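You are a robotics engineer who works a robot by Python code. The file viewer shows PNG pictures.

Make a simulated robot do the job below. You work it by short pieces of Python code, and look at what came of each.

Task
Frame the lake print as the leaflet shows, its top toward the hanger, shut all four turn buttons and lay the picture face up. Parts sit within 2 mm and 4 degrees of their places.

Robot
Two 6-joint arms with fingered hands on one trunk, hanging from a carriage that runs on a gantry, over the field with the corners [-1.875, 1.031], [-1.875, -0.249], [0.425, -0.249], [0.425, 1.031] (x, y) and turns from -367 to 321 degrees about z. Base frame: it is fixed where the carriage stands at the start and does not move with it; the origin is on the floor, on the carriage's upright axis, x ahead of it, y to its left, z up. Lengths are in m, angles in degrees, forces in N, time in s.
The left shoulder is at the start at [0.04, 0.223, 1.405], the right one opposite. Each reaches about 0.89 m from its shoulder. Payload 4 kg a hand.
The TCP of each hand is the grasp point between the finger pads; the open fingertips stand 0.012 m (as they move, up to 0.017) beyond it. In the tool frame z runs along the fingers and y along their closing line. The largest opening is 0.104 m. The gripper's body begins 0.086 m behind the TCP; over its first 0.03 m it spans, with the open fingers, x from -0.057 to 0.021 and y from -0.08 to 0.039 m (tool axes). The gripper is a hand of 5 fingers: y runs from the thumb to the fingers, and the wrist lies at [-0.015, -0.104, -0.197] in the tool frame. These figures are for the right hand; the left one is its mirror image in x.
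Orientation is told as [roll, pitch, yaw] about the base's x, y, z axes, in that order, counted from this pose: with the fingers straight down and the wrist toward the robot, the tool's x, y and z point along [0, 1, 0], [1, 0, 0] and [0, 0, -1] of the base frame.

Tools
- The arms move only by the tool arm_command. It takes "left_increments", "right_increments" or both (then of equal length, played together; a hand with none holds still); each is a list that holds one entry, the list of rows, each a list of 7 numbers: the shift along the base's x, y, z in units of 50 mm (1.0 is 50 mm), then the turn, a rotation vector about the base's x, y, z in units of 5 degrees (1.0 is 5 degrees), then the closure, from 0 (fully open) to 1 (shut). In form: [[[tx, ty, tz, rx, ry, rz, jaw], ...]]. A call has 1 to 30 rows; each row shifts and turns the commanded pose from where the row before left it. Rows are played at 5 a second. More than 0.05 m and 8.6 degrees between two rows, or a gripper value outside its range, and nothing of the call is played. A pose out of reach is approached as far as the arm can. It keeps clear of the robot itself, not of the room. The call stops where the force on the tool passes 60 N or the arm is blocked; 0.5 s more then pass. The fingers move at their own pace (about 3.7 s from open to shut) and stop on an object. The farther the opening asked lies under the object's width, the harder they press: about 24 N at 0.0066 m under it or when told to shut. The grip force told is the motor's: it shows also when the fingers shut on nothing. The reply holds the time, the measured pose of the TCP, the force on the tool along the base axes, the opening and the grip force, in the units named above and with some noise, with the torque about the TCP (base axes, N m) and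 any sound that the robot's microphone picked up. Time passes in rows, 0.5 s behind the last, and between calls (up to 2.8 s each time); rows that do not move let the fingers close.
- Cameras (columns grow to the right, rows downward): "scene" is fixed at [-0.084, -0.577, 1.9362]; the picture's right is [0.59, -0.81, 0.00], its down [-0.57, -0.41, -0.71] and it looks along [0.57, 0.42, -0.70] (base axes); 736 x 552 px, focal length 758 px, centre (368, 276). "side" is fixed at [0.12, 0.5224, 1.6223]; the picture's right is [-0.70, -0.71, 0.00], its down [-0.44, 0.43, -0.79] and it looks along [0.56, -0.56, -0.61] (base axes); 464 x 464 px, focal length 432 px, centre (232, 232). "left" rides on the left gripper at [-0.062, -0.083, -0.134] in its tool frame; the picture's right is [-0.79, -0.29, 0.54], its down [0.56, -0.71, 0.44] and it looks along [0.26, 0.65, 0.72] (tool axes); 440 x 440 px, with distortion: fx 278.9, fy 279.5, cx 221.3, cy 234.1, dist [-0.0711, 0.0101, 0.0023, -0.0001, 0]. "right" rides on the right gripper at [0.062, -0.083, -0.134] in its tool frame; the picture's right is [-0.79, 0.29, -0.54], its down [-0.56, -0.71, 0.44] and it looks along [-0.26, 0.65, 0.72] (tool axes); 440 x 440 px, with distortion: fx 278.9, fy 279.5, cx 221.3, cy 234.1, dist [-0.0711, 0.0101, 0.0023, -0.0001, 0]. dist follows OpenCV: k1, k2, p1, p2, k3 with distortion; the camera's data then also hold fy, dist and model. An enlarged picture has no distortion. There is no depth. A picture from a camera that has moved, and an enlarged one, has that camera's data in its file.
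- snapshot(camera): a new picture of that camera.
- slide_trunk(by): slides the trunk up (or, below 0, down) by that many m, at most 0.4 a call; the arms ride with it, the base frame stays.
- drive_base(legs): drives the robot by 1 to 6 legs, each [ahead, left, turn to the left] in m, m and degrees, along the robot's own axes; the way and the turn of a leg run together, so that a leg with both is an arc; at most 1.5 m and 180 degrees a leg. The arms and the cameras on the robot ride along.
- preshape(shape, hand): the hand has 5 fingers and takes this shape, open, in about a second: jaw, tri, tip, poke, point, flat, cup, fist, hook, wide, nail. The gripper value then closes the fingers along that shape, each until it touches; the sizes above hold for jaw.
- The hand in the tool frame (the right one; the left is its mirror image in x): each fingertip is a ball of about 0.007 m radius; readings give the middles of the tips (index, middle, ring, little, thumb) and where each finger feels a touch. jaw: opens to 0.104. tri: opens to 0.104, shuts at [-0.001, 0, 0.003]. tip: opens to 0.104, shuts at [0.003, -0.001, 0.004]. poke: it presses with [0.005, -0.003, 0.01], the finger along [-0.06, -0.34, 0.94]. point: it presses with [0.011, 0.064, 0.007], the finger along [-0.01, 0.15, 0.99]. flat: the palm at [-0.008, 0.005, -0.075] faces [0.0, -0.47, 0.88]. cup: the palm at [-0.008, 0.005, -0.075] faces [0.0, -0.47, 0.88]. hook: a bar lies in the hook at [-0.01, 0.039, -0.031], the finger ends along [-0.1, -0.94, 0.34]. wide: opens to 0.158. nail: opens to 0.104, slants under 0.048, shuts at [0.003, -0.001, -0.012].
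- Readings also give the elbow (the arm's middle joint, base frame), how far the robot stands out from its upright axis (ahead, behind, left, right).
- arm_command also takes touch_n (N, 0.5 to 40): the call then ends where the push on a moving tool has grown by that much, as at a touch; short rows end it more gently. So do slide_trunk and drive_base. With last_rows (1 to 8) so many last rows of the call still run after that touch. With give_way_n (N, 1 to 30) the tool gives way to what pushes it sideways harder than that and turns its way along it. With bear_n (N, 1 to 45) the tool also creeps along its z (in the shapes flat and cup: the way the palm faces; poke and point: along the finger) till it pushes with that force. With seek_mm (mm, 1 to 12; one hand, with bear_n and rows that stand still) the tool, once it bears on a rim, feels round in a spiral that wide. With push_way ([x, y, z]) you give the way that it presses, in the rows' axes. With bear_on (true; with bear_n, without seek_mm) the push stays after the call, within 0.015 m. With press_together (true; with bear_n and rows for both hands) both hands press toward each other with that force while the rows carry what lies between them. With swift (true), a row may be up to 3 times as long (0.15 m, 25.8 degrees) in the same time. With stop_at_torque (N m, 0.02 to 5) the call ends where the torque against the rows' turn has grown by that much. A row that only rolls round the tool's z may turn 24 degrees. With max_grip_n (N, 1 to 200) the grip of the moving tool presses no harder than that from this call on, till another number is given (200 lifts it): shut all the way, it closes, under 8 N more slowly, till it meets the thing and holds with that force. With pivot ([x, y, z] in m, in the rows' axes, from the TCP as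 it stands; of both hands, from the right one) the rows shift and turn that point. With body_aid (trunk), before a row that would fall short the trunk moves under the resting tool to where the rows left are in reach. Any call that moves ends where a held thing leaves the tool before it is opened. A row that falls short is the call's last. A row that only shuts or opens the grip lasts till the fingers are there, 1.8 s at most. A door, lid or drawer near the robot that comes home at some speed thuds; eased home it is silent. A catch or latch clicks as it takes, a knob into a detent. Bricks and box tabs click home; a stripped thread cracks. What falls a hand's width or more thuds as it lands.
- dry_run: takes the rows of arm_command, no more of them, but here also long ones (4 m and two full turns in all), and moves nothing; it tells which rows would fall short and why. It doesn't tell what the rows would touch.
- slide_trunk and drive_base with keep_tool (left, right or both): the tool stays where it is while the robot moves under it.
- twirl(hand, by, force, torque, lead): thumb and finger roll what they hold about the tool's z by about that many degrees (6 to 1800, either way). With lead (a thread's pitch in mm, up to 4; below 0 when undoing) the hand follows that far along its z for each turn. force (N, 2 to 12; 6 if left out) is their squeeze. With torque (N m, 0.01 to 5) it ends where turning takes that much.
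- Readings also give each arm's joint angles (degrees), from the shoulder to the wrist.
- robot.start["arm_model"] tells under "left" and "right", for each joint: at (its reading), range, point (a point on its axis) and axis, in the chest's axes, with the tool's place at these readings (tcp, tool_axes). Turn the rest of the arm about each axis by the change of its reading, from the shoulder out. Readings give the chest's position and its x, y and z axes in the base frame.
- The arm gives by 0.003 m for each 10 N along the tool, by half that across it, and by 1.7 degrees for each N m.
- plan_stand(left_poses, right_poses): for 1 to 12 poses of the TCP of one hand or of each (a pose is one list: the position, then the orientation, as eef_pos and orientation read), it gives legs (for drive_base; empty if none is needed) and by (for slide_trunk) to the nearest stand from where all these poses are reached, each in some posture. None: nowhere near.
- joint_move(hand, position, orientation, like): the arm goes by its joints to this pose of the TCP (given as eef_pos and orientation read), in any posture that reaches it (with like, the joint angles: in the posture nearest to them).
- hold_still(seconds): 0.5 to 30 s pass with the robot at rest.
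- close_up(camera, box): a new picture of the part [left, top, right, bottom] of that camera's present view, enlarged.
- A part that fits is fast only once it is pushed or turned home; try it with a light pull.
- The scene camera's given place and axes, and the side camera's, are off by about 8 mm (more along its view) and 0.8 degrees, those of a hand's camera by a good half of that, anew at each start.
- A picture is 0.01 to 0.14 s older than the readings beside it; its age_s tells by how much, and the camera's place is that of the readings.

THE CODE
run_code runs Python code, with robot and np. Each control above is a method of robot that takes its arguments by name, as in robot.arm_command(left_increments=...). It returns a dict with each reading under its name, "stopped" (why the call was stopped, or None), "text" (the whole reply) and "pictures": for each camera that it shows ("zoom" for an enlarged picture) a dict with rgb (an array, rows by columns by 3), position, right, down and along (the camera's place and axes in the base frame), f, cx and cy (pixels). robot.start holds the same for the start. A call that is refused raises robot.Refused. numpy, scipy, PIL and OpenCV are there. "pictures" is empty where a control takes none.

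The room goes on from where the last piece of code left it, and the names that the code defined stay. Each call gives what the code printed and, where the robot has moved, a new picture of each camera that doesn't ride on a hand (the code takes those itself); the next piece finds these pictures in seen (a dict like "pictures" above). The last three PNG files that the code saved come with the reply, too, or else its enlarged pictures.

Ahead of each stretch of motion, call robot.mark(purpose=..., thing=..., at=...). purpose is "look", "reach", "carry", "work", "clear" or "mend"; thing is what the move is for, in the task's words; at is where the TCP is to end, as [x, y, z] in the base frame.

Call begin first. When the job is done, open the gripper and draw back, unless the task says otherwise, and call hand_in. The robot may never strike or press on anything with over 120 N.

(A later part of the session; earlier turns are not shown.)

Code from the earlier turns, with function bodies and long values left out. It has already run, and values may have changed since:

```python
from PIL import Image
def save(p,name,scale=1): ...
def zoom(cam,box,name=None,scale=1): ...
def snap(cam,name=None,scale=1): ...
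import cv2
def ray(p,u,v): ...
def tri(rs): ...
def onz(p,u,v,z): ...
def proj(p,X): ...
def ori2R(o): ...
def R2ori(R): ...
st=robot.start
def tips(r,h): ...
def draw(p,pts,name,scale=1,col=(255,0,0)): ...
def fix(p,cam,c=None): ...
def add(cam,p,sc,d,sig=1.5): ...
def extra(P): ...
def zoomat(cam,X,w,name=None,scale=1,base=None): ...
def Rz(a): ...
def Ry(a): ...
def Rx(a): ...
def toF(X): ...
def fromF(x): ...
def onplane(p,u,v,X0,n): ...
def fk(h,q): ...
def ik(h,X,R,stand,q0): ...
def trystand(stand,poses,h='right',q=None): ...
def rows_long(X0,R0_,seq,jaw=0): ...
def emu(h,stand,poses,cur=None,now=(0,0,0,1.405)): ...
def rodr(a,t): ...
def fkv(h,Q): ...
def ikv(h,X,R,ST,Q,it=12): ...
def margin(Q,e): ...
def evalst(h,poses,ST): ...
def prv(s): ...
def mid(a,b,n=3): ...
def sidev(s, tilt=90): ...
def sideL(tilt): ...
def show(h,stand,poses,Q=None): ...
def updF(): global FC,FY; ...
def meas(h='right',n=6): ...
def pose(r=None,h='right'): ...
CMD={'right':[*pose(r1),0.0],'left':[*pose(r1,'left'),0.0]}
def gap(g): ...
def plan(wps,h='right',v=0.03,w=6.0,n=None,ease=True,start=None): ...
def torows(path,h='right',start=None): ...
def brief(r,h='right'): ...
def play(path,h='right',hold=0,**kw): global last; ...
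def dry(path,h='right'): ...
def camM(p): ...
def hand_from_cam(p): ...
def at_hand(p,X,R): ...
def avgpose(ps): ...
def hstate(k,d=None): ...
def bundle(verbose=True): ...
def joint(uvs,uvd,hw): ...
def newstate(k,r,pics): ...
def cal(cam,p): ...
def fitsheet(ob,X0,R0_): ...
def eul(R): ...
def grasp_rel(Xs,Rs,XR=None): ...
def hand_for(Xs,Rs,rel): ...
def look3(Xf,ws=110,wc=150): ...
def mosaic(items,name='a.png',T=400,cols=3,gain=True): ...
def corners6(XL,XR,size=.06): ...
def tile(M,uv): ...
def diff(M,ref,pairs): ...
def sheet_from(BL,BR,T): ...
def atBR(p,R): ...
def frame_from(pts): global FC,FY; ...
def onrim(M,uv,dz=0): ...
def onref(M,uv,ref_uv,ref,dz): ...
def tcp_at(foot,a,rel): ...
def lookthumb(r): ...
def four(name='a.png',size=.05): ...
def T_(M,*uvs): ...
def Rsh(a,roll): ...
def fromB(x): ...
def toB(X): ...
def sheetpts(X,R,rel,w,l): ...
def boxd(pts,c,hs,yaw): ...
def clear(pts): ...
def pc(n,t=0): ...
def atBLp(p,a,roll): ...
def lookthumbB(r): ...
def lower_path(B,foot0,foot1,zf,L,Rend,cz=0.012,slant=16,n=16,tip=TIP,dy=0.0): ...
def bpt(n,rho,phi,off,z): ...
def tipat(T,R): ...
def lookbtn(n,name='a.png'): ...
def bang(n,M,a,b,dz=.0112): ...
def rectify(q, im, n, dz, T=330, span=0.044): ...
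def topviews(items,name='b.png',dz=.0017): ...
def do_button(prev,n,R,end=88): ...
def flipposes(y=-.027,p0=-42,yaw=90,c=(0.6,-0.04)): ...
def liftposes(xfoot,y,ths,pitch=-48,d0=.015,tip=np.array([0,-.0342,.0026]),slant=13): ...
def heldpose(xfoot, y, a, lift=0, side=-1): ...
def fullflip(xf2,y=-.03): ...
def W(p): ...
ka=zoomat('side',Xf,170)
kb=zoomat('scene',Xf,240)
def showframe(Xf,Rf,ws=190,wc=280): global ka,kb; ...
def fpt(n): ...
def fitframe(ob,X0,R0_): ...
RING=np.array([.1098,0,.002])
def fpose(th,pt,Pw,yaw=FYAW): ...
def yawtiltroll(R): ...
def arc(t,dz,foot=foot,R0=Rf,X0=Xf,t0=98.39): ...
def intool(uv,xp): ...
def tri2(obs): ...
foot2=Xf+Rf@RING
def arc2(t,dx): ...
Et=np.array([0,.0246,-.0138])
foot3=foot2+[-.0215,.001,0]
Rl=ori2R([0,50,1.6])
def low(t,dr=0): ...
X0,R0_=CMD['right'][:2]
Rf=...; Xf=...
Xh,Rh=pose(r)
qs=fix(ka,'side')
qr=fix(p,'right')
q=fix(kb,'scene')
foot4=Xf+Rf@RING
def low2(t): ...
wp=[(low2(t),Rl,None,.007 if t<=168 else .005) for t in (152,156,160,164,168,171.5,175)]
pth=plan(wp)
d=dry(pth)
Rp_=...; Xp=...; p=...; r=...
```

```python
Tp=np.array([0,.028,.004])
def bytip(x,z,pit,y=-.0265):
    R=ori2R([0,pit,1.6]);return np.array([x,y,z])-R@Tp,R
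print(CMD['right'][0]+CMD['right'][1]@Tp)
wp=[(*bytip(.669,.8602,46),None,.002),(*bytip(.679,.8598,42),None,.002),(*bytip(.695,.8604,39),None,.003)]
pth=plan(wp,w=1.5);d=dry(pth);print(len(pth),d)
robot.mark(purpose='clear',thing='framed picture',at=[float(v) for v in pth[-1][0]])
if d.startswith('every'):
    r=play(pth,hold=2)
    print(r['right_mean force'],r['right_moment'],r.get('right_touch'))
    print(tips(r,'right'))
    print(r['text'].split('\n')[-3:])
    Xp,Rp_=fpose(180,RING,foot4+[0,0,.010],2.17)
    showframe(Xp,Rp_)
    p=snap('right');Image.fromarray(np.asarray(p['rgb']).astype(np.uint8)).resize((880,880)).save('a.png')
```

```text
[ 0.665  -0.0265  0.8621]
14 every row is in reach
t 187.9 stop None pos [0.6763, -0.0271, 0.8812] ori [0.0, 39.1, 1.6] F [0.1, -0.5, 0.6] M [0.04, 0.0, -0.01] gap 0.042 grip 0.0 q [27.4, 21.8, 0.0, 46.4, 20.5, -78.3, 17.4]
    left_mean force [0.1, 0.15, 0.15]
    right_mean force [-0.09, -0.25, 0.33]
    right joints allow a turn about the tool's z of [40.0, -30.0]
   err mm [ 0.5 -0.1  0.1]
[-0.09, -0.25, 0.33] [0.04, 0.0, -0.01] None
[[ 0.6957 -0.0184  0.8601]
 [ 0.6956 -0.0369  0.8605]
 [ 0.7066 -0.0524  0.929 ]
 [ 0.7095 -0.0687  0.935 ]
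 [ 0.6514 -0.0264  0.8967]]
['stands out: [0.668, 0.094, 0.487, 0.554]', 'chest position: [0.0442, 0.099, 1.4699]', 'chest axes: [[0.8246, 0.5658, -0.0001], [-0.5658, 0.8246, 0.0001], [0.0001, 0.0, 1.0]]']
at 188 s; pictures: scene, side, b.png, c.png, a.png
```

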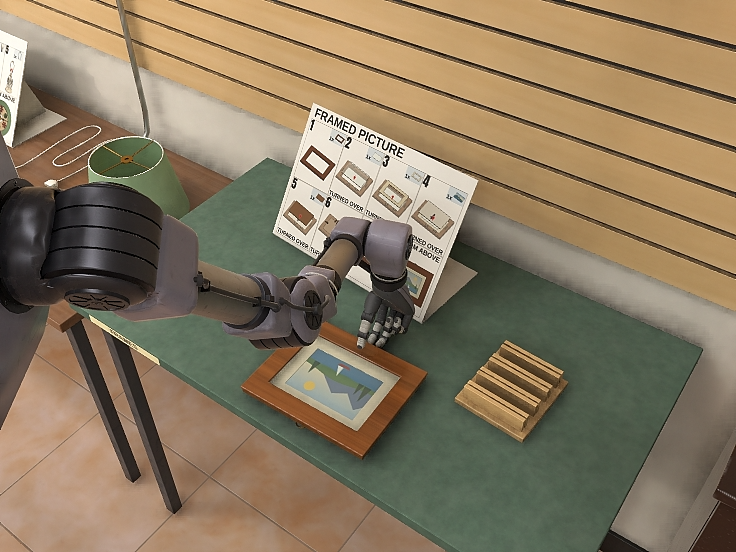

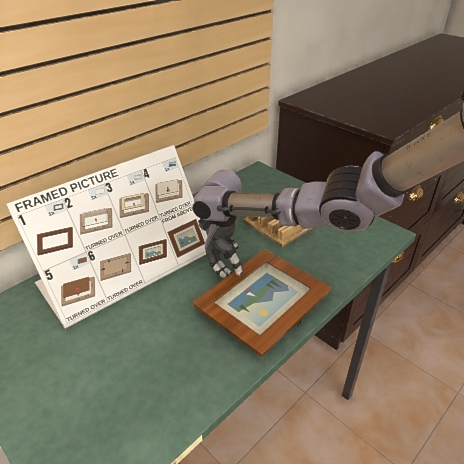

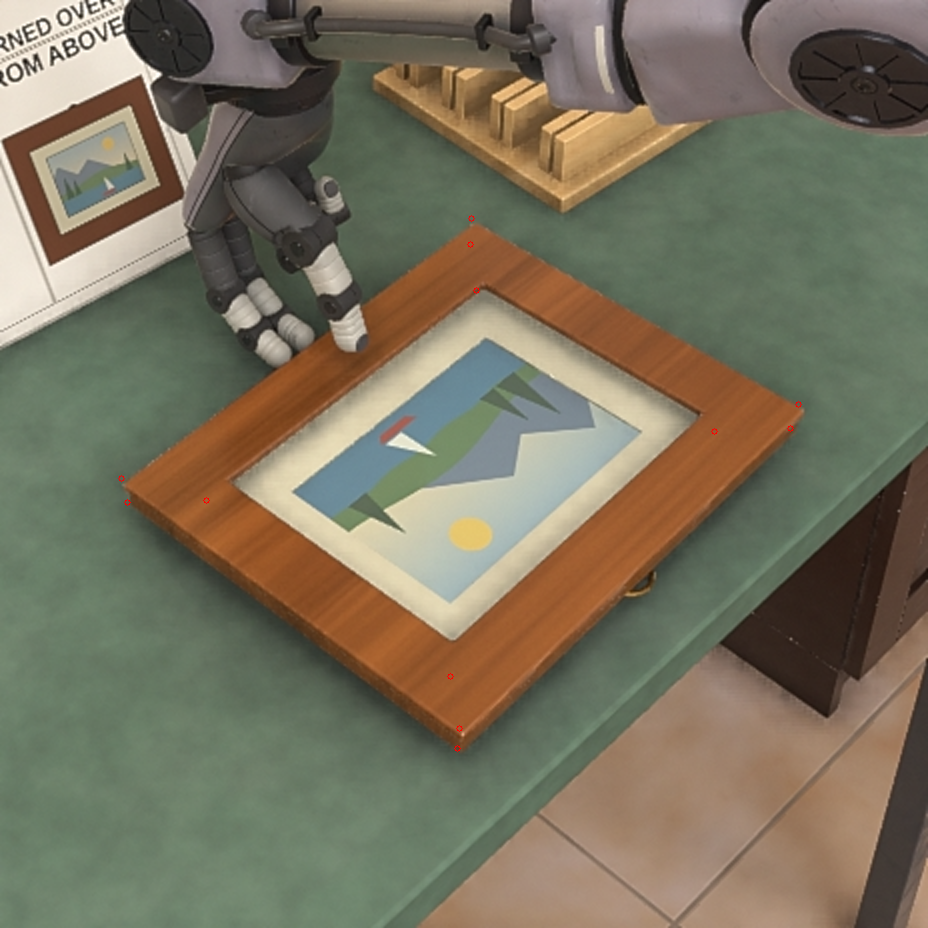

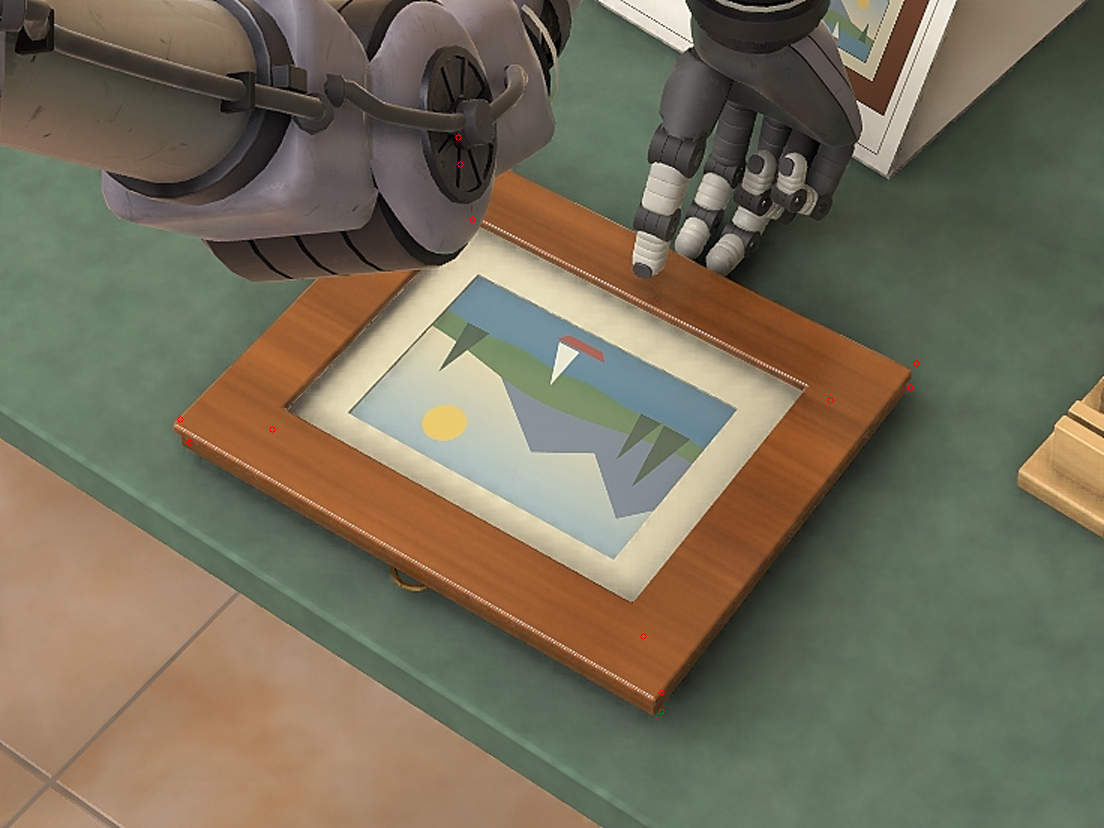

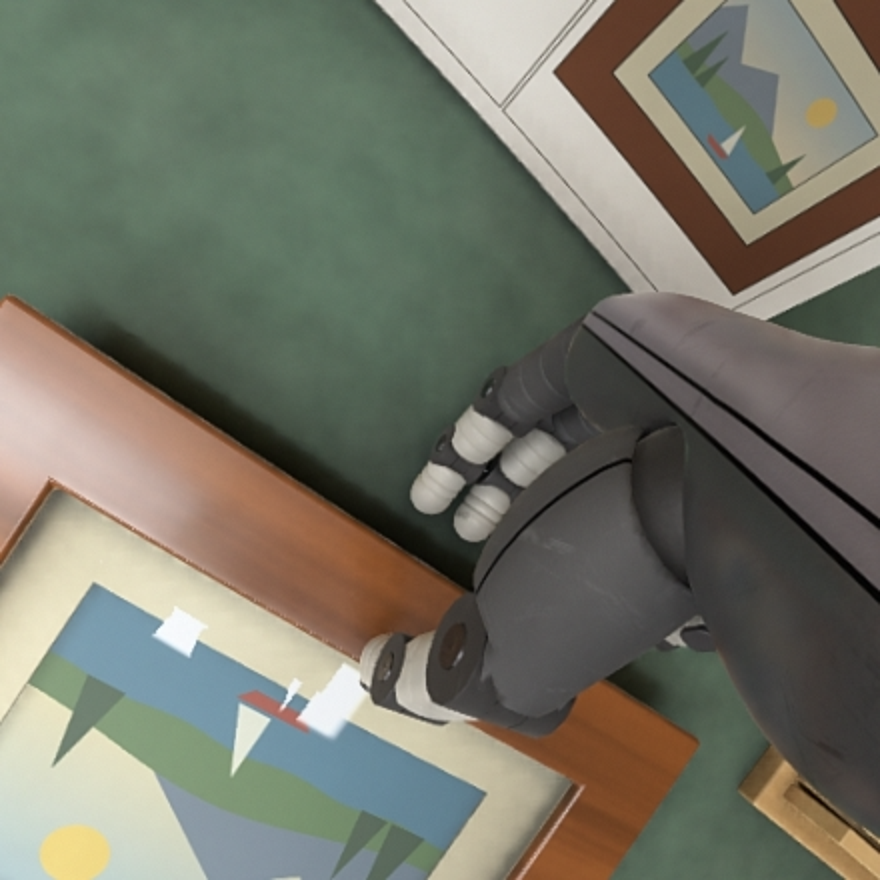

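```python
Xf,Rf=fitframe([('side',ka,2,{'lNL':(123,485),'lNR':(476,223),'lFR':(803,409),'lFL':(462,735)}),
 ('scene',kb,1.5,{'lNR':(911,372),'lFR':(655,701),'lFL':(174,426)}),
 ('right',p,2,{'lNL':(8,297),'lNR':(698,741)})],Xp,Rp_)
print(Xf,yawtiltroll(Rf))
qs=fix(ka,'side');qc=fix(kb,'scene')
Wc=[]
for u1,u2 in [((292,491),(478,274)),((486,338),(738,409)),((641,431),(614,559)),((449,603),(347,412))]:
    Y,e=tri2([ray(qs,u1[0]/2,u1[1]/2),ray(qc,u2[0]/1.5,u2[1]/1.5)]);Wc.append(Rf.T@(Y-Xf));print(Wc[-1],e)
print('window centre',np.mean(Wc,0))
print('tips in frame',(tips(r,'right')-Xf)@Rf)
wp=[([.680,-.027,.925],[0,35,1.6],None,.015),([.665,-.035,1.0],[0,22,8],0.,.025),([.59,-.08,1.14],[0,0,25],0.,.03)]
pth=plan(wp);d=dry(pth);print(len(pth),d)
robot.mark(purpose='clear',thing='framed picture',at=[.59,-.08,1.14])
if d.startswith('every'):
    r=play(pth,hold=2)
    showframe(Xf,Rf)
    p=snap('right');Image.fromarray(np.asarray(p['rgb']).astype(np.uint8)).resize((880,880)).save('a.png')
```

```text
res mm [ 0.4 -0.3 -0.8  0.3 -0.2  0.4 -0.   0.1  0.7 -0.7  0.2 -0.6  0.7 -0.2  0.3  0.6 -1.4  1.1]
[ 0.5713 -0.0276  0.8613] (np.float64(1.99), np.float64(180.23), np.float64(-0.16))
[-0.0478  0.0745 -0.0083] [0.1, 0.1]
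[-0.0485 -0.0722 -0.0065] [0.1, 0.1]
[ 0.0509 -0.0721 -0.0067] [0.2, 0.2]
[ 0.0516  0.0752 -0.0078] [0.3, 0.3]
window centre [ 0.0016  0.0014 -0.0073]
tips in frame [[-0.1246  0.005   0.0007]
 [-0.1239 -0.0135  0.0004]
 [-0.1341 -0.0296 -0.0681]
 [-0.1364 -0.046  -0.0741]
 [-0.0799 -0.0016 -0.0357]]
14 right hand would fall short: row 12, 13, 14 (row 12: the arm can't take that pose from this posture; short by 0.032 m and 5.0 degrees; the last pose is in reach with the trunk moved by 0.15 m; with body_aid the robot looks for a place from which the rows are in reach)
at 188 s; pictures: scene, side
```

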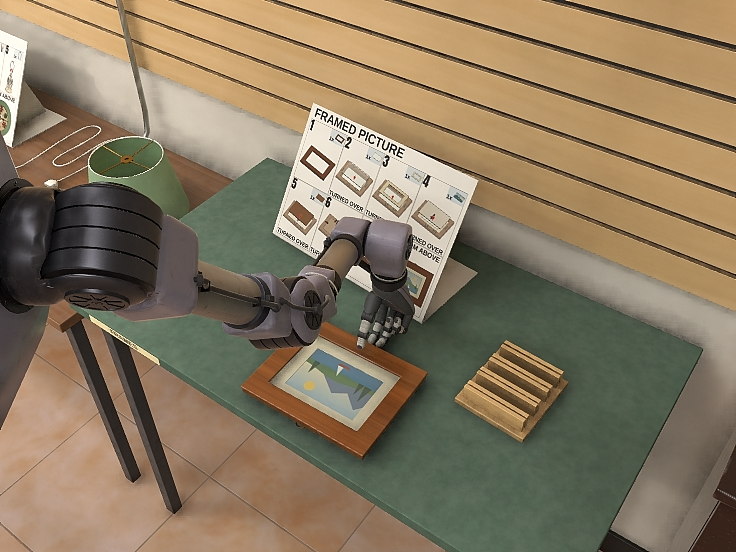

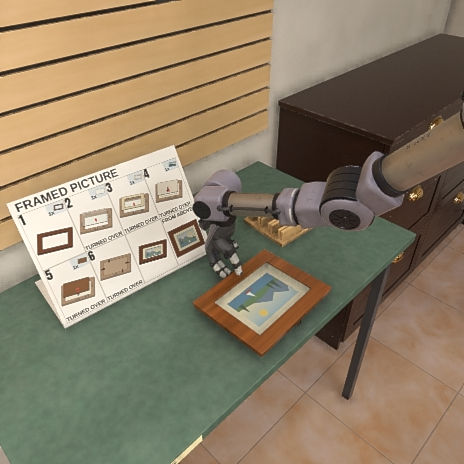

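```python
for end,o in [([.61,-.04,1.10],[0,0,3]),([.62,-.035,1.07],[0,5,2]),([.63,-.03,1.04],[0,10,2])]:
    wp=[([.680,-.027,.925],[0,35,1.6],None,.015),([.667,-.03,.99],[0,23,2],0.,.022),(end,o,0.,.025)]
    pth=plan(wp);d=dry(pth);print(len(pth),d)
    if d.startswith('every'):
        robot.mark(purpose='clear',thing='framed picture',at=end)
        r=play(pth,hold=1)
        showframe(Xf,Rf)
        p=snap('right');Image.fromarray(np.asarray(p['rgb']).astype(np.uint8)).resize((880,880)).save('a.png')
        break
```

```text
13 every row is in reach
t 191.1 stop None pos [0.6093, -0.0397, 1.0989] ori [0.2, -0.2, 2.6] F [-0.8, -0.6, 0.3] M [-0.01, 0.0, 0.01] gap 0.0967 grip 0.1 q [-19.3, 45.0, 0.0, 130.0, 11.0, -80.5, 59.3]
    right joints allow a turn about the tool's z of [50.0, -10.0]
   err mm [-0.7  0.3 -1.1]
at 194 s; pictures: scene, side, b.png, c.png, a.png
```

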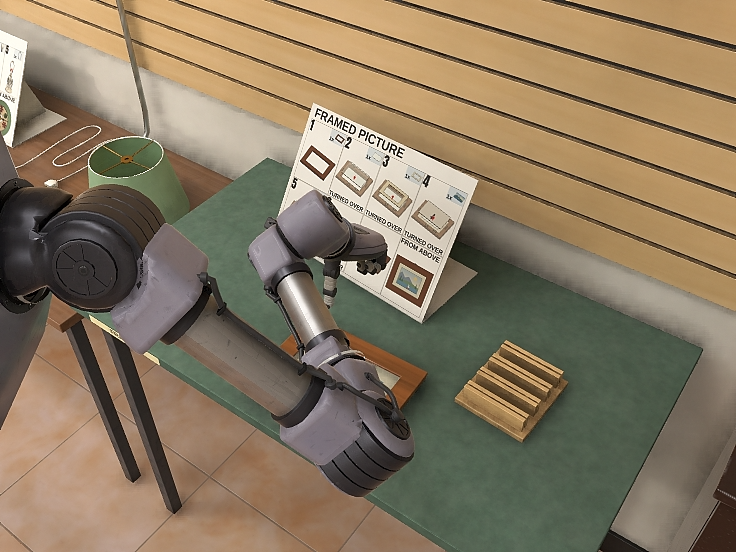

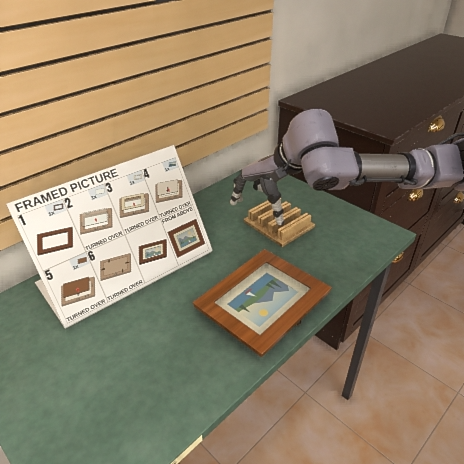

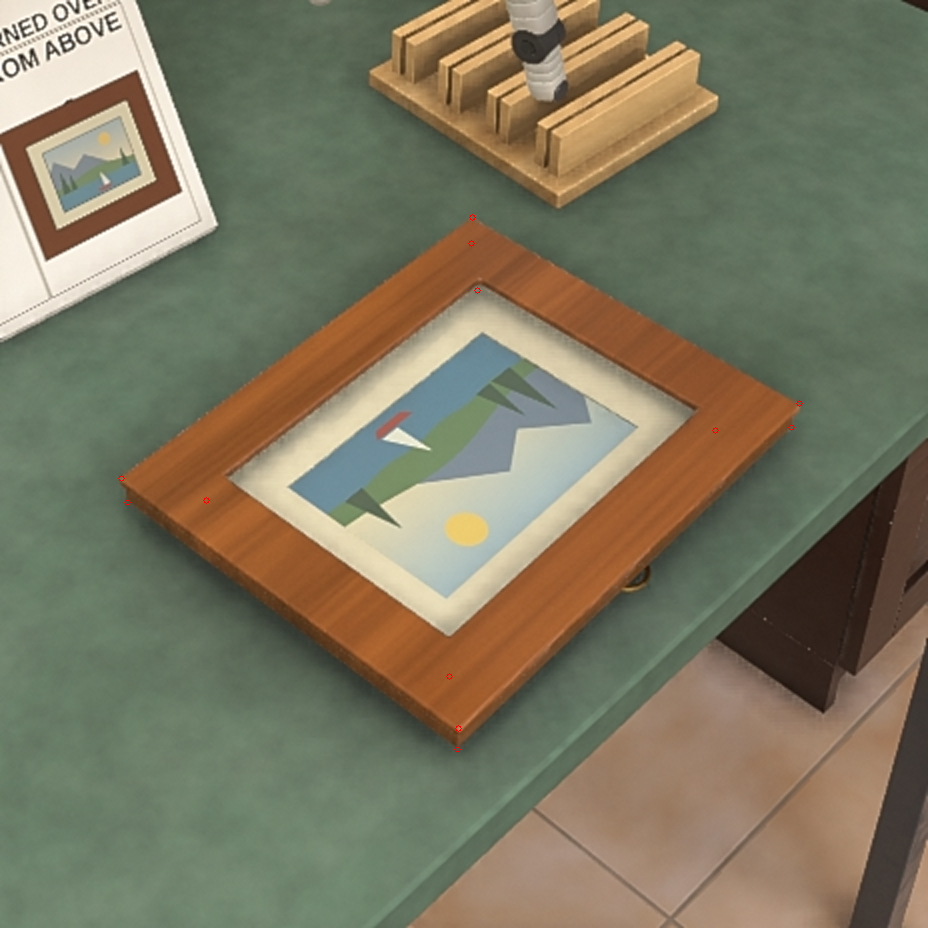

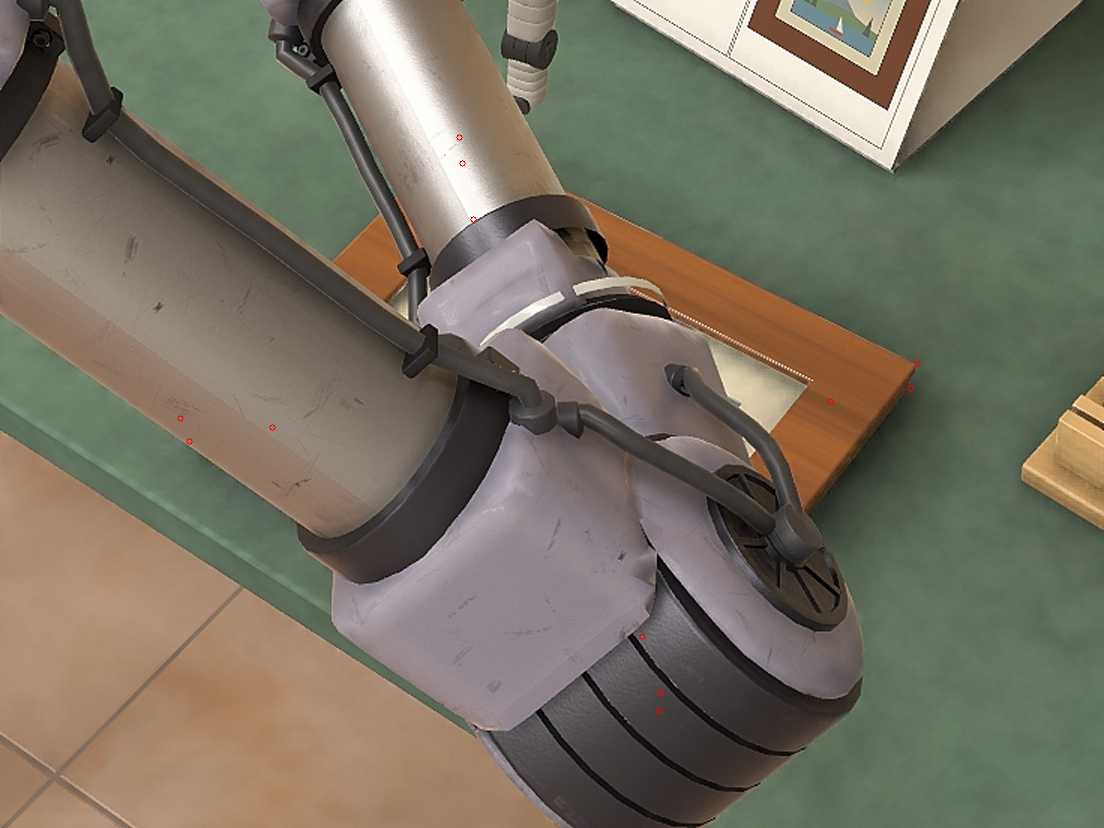

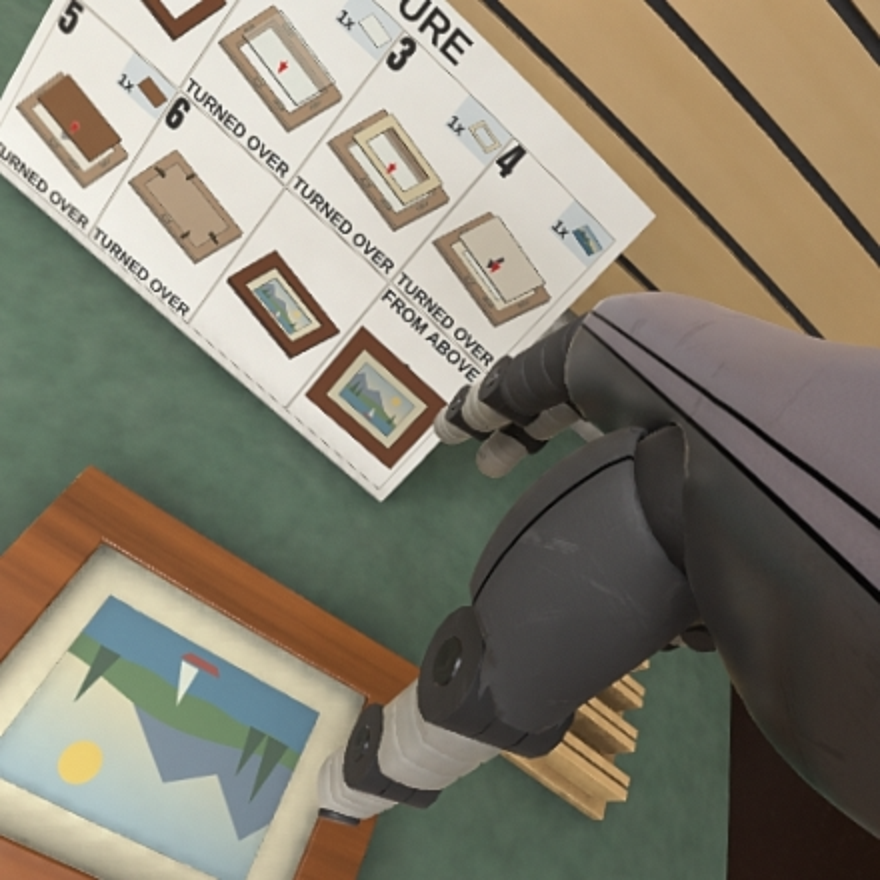

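```python
qs=fix(ka,'side');qr=fix(p,'right')
def rect(q,z,S=3.5):
    ys=np.arange(-140,140,1/S)/1000;xs=np.arange(120,-115,-1/S)/1000
    Yg,Xg=np.meshgrid(ys,xs);P=np.stack([Xg,Yg,np.full_like(Xg,z)],-1).reshape(-1,3)
    uv=np.asarray(proj(q,Xf+P@Rf.T)).reshape(*Xg.shape,2).astype(np.float32)
    return cv2.remap(np.asarray(q['rgb']).astype(np.uint8),uv[...,0]-.5,uv[...,1]-.5,cv2.INTER_CUBIC)
im=rect(qs,-.0073).copy()
def px(x,y,S=3.5): return (int(round((y*1000+140)*S)),int(round((120-x*1000)*S)))
cv2.rectangle(im,px(.0497,-.0735),px(-.0497,.0735),(255,0,0),1)
Image.fromarray(im).save('a.png')
n=snap('side');a=np.asarray(st['pictures']['side']['rgb']).astype(np.uint8);b=np.asarray(n['rgb']).astype(np.uint8)
Image.fromarray(np.hstack([a,b,(a//2+b//2)])).save('b.png')
# window corners against the lip's opening, from the side and the hand camera
for nm,u1,u2 in [('mat NL',(288,486),(112,594)),('mat NR',(483,333),(320,714)),('lip NL',(227,475),(104,539)),('lip NR',(480,280),(369,699)),('out NL',(119,480),(92,466))]:
    Y,e=tri2([ray(qs,u1[0]/2,u1[1]/2),ray(qr,u2[0]/2,u2[1]/2)]);print(nm,Rf.T@(Y-Xf),e)
```

```text
mat NL [-0.0497  0.0729 -0.0059] [0.0, 0.0]
mat NR [-0.0494 -0.0745 -0.0044] [0.2, 0.2]
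lip NL [-0.0701  0.0946 -0.0164] [1.0, 1.0]
lip NR [-0.0712 -0.0989 -0.0119] [0.8, 0.8]
out NL [-0.1067  0.1297 -0.0132] [0.3, 0.3]
at 196 s; pictures: a.png, b.png
```

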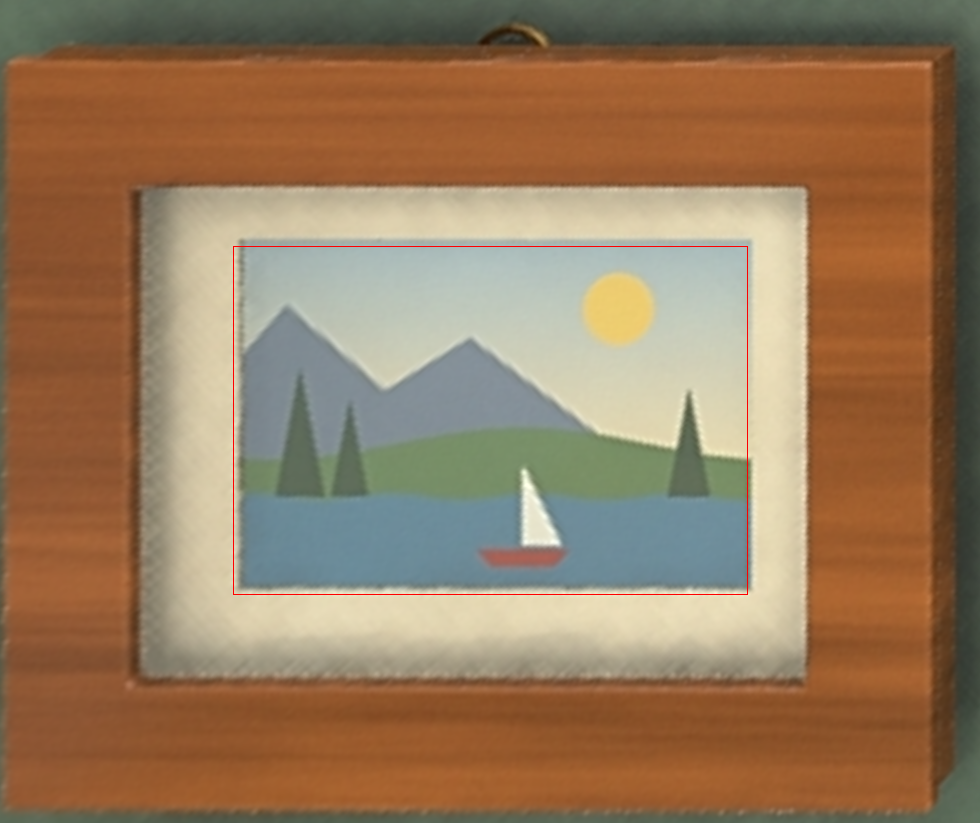

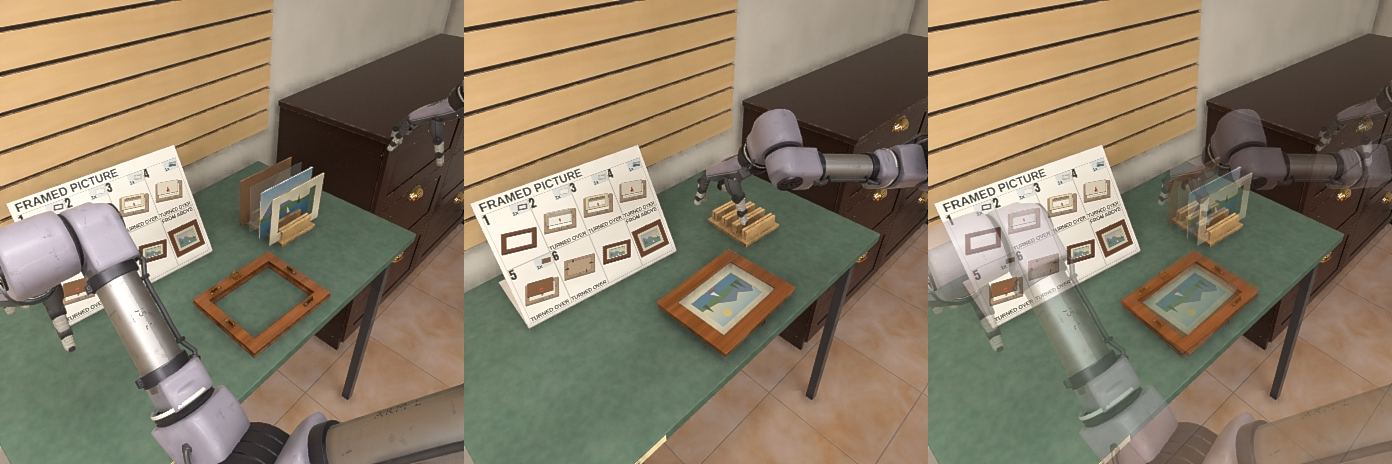

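Request:
hand_in()

```text
Handed in.
```

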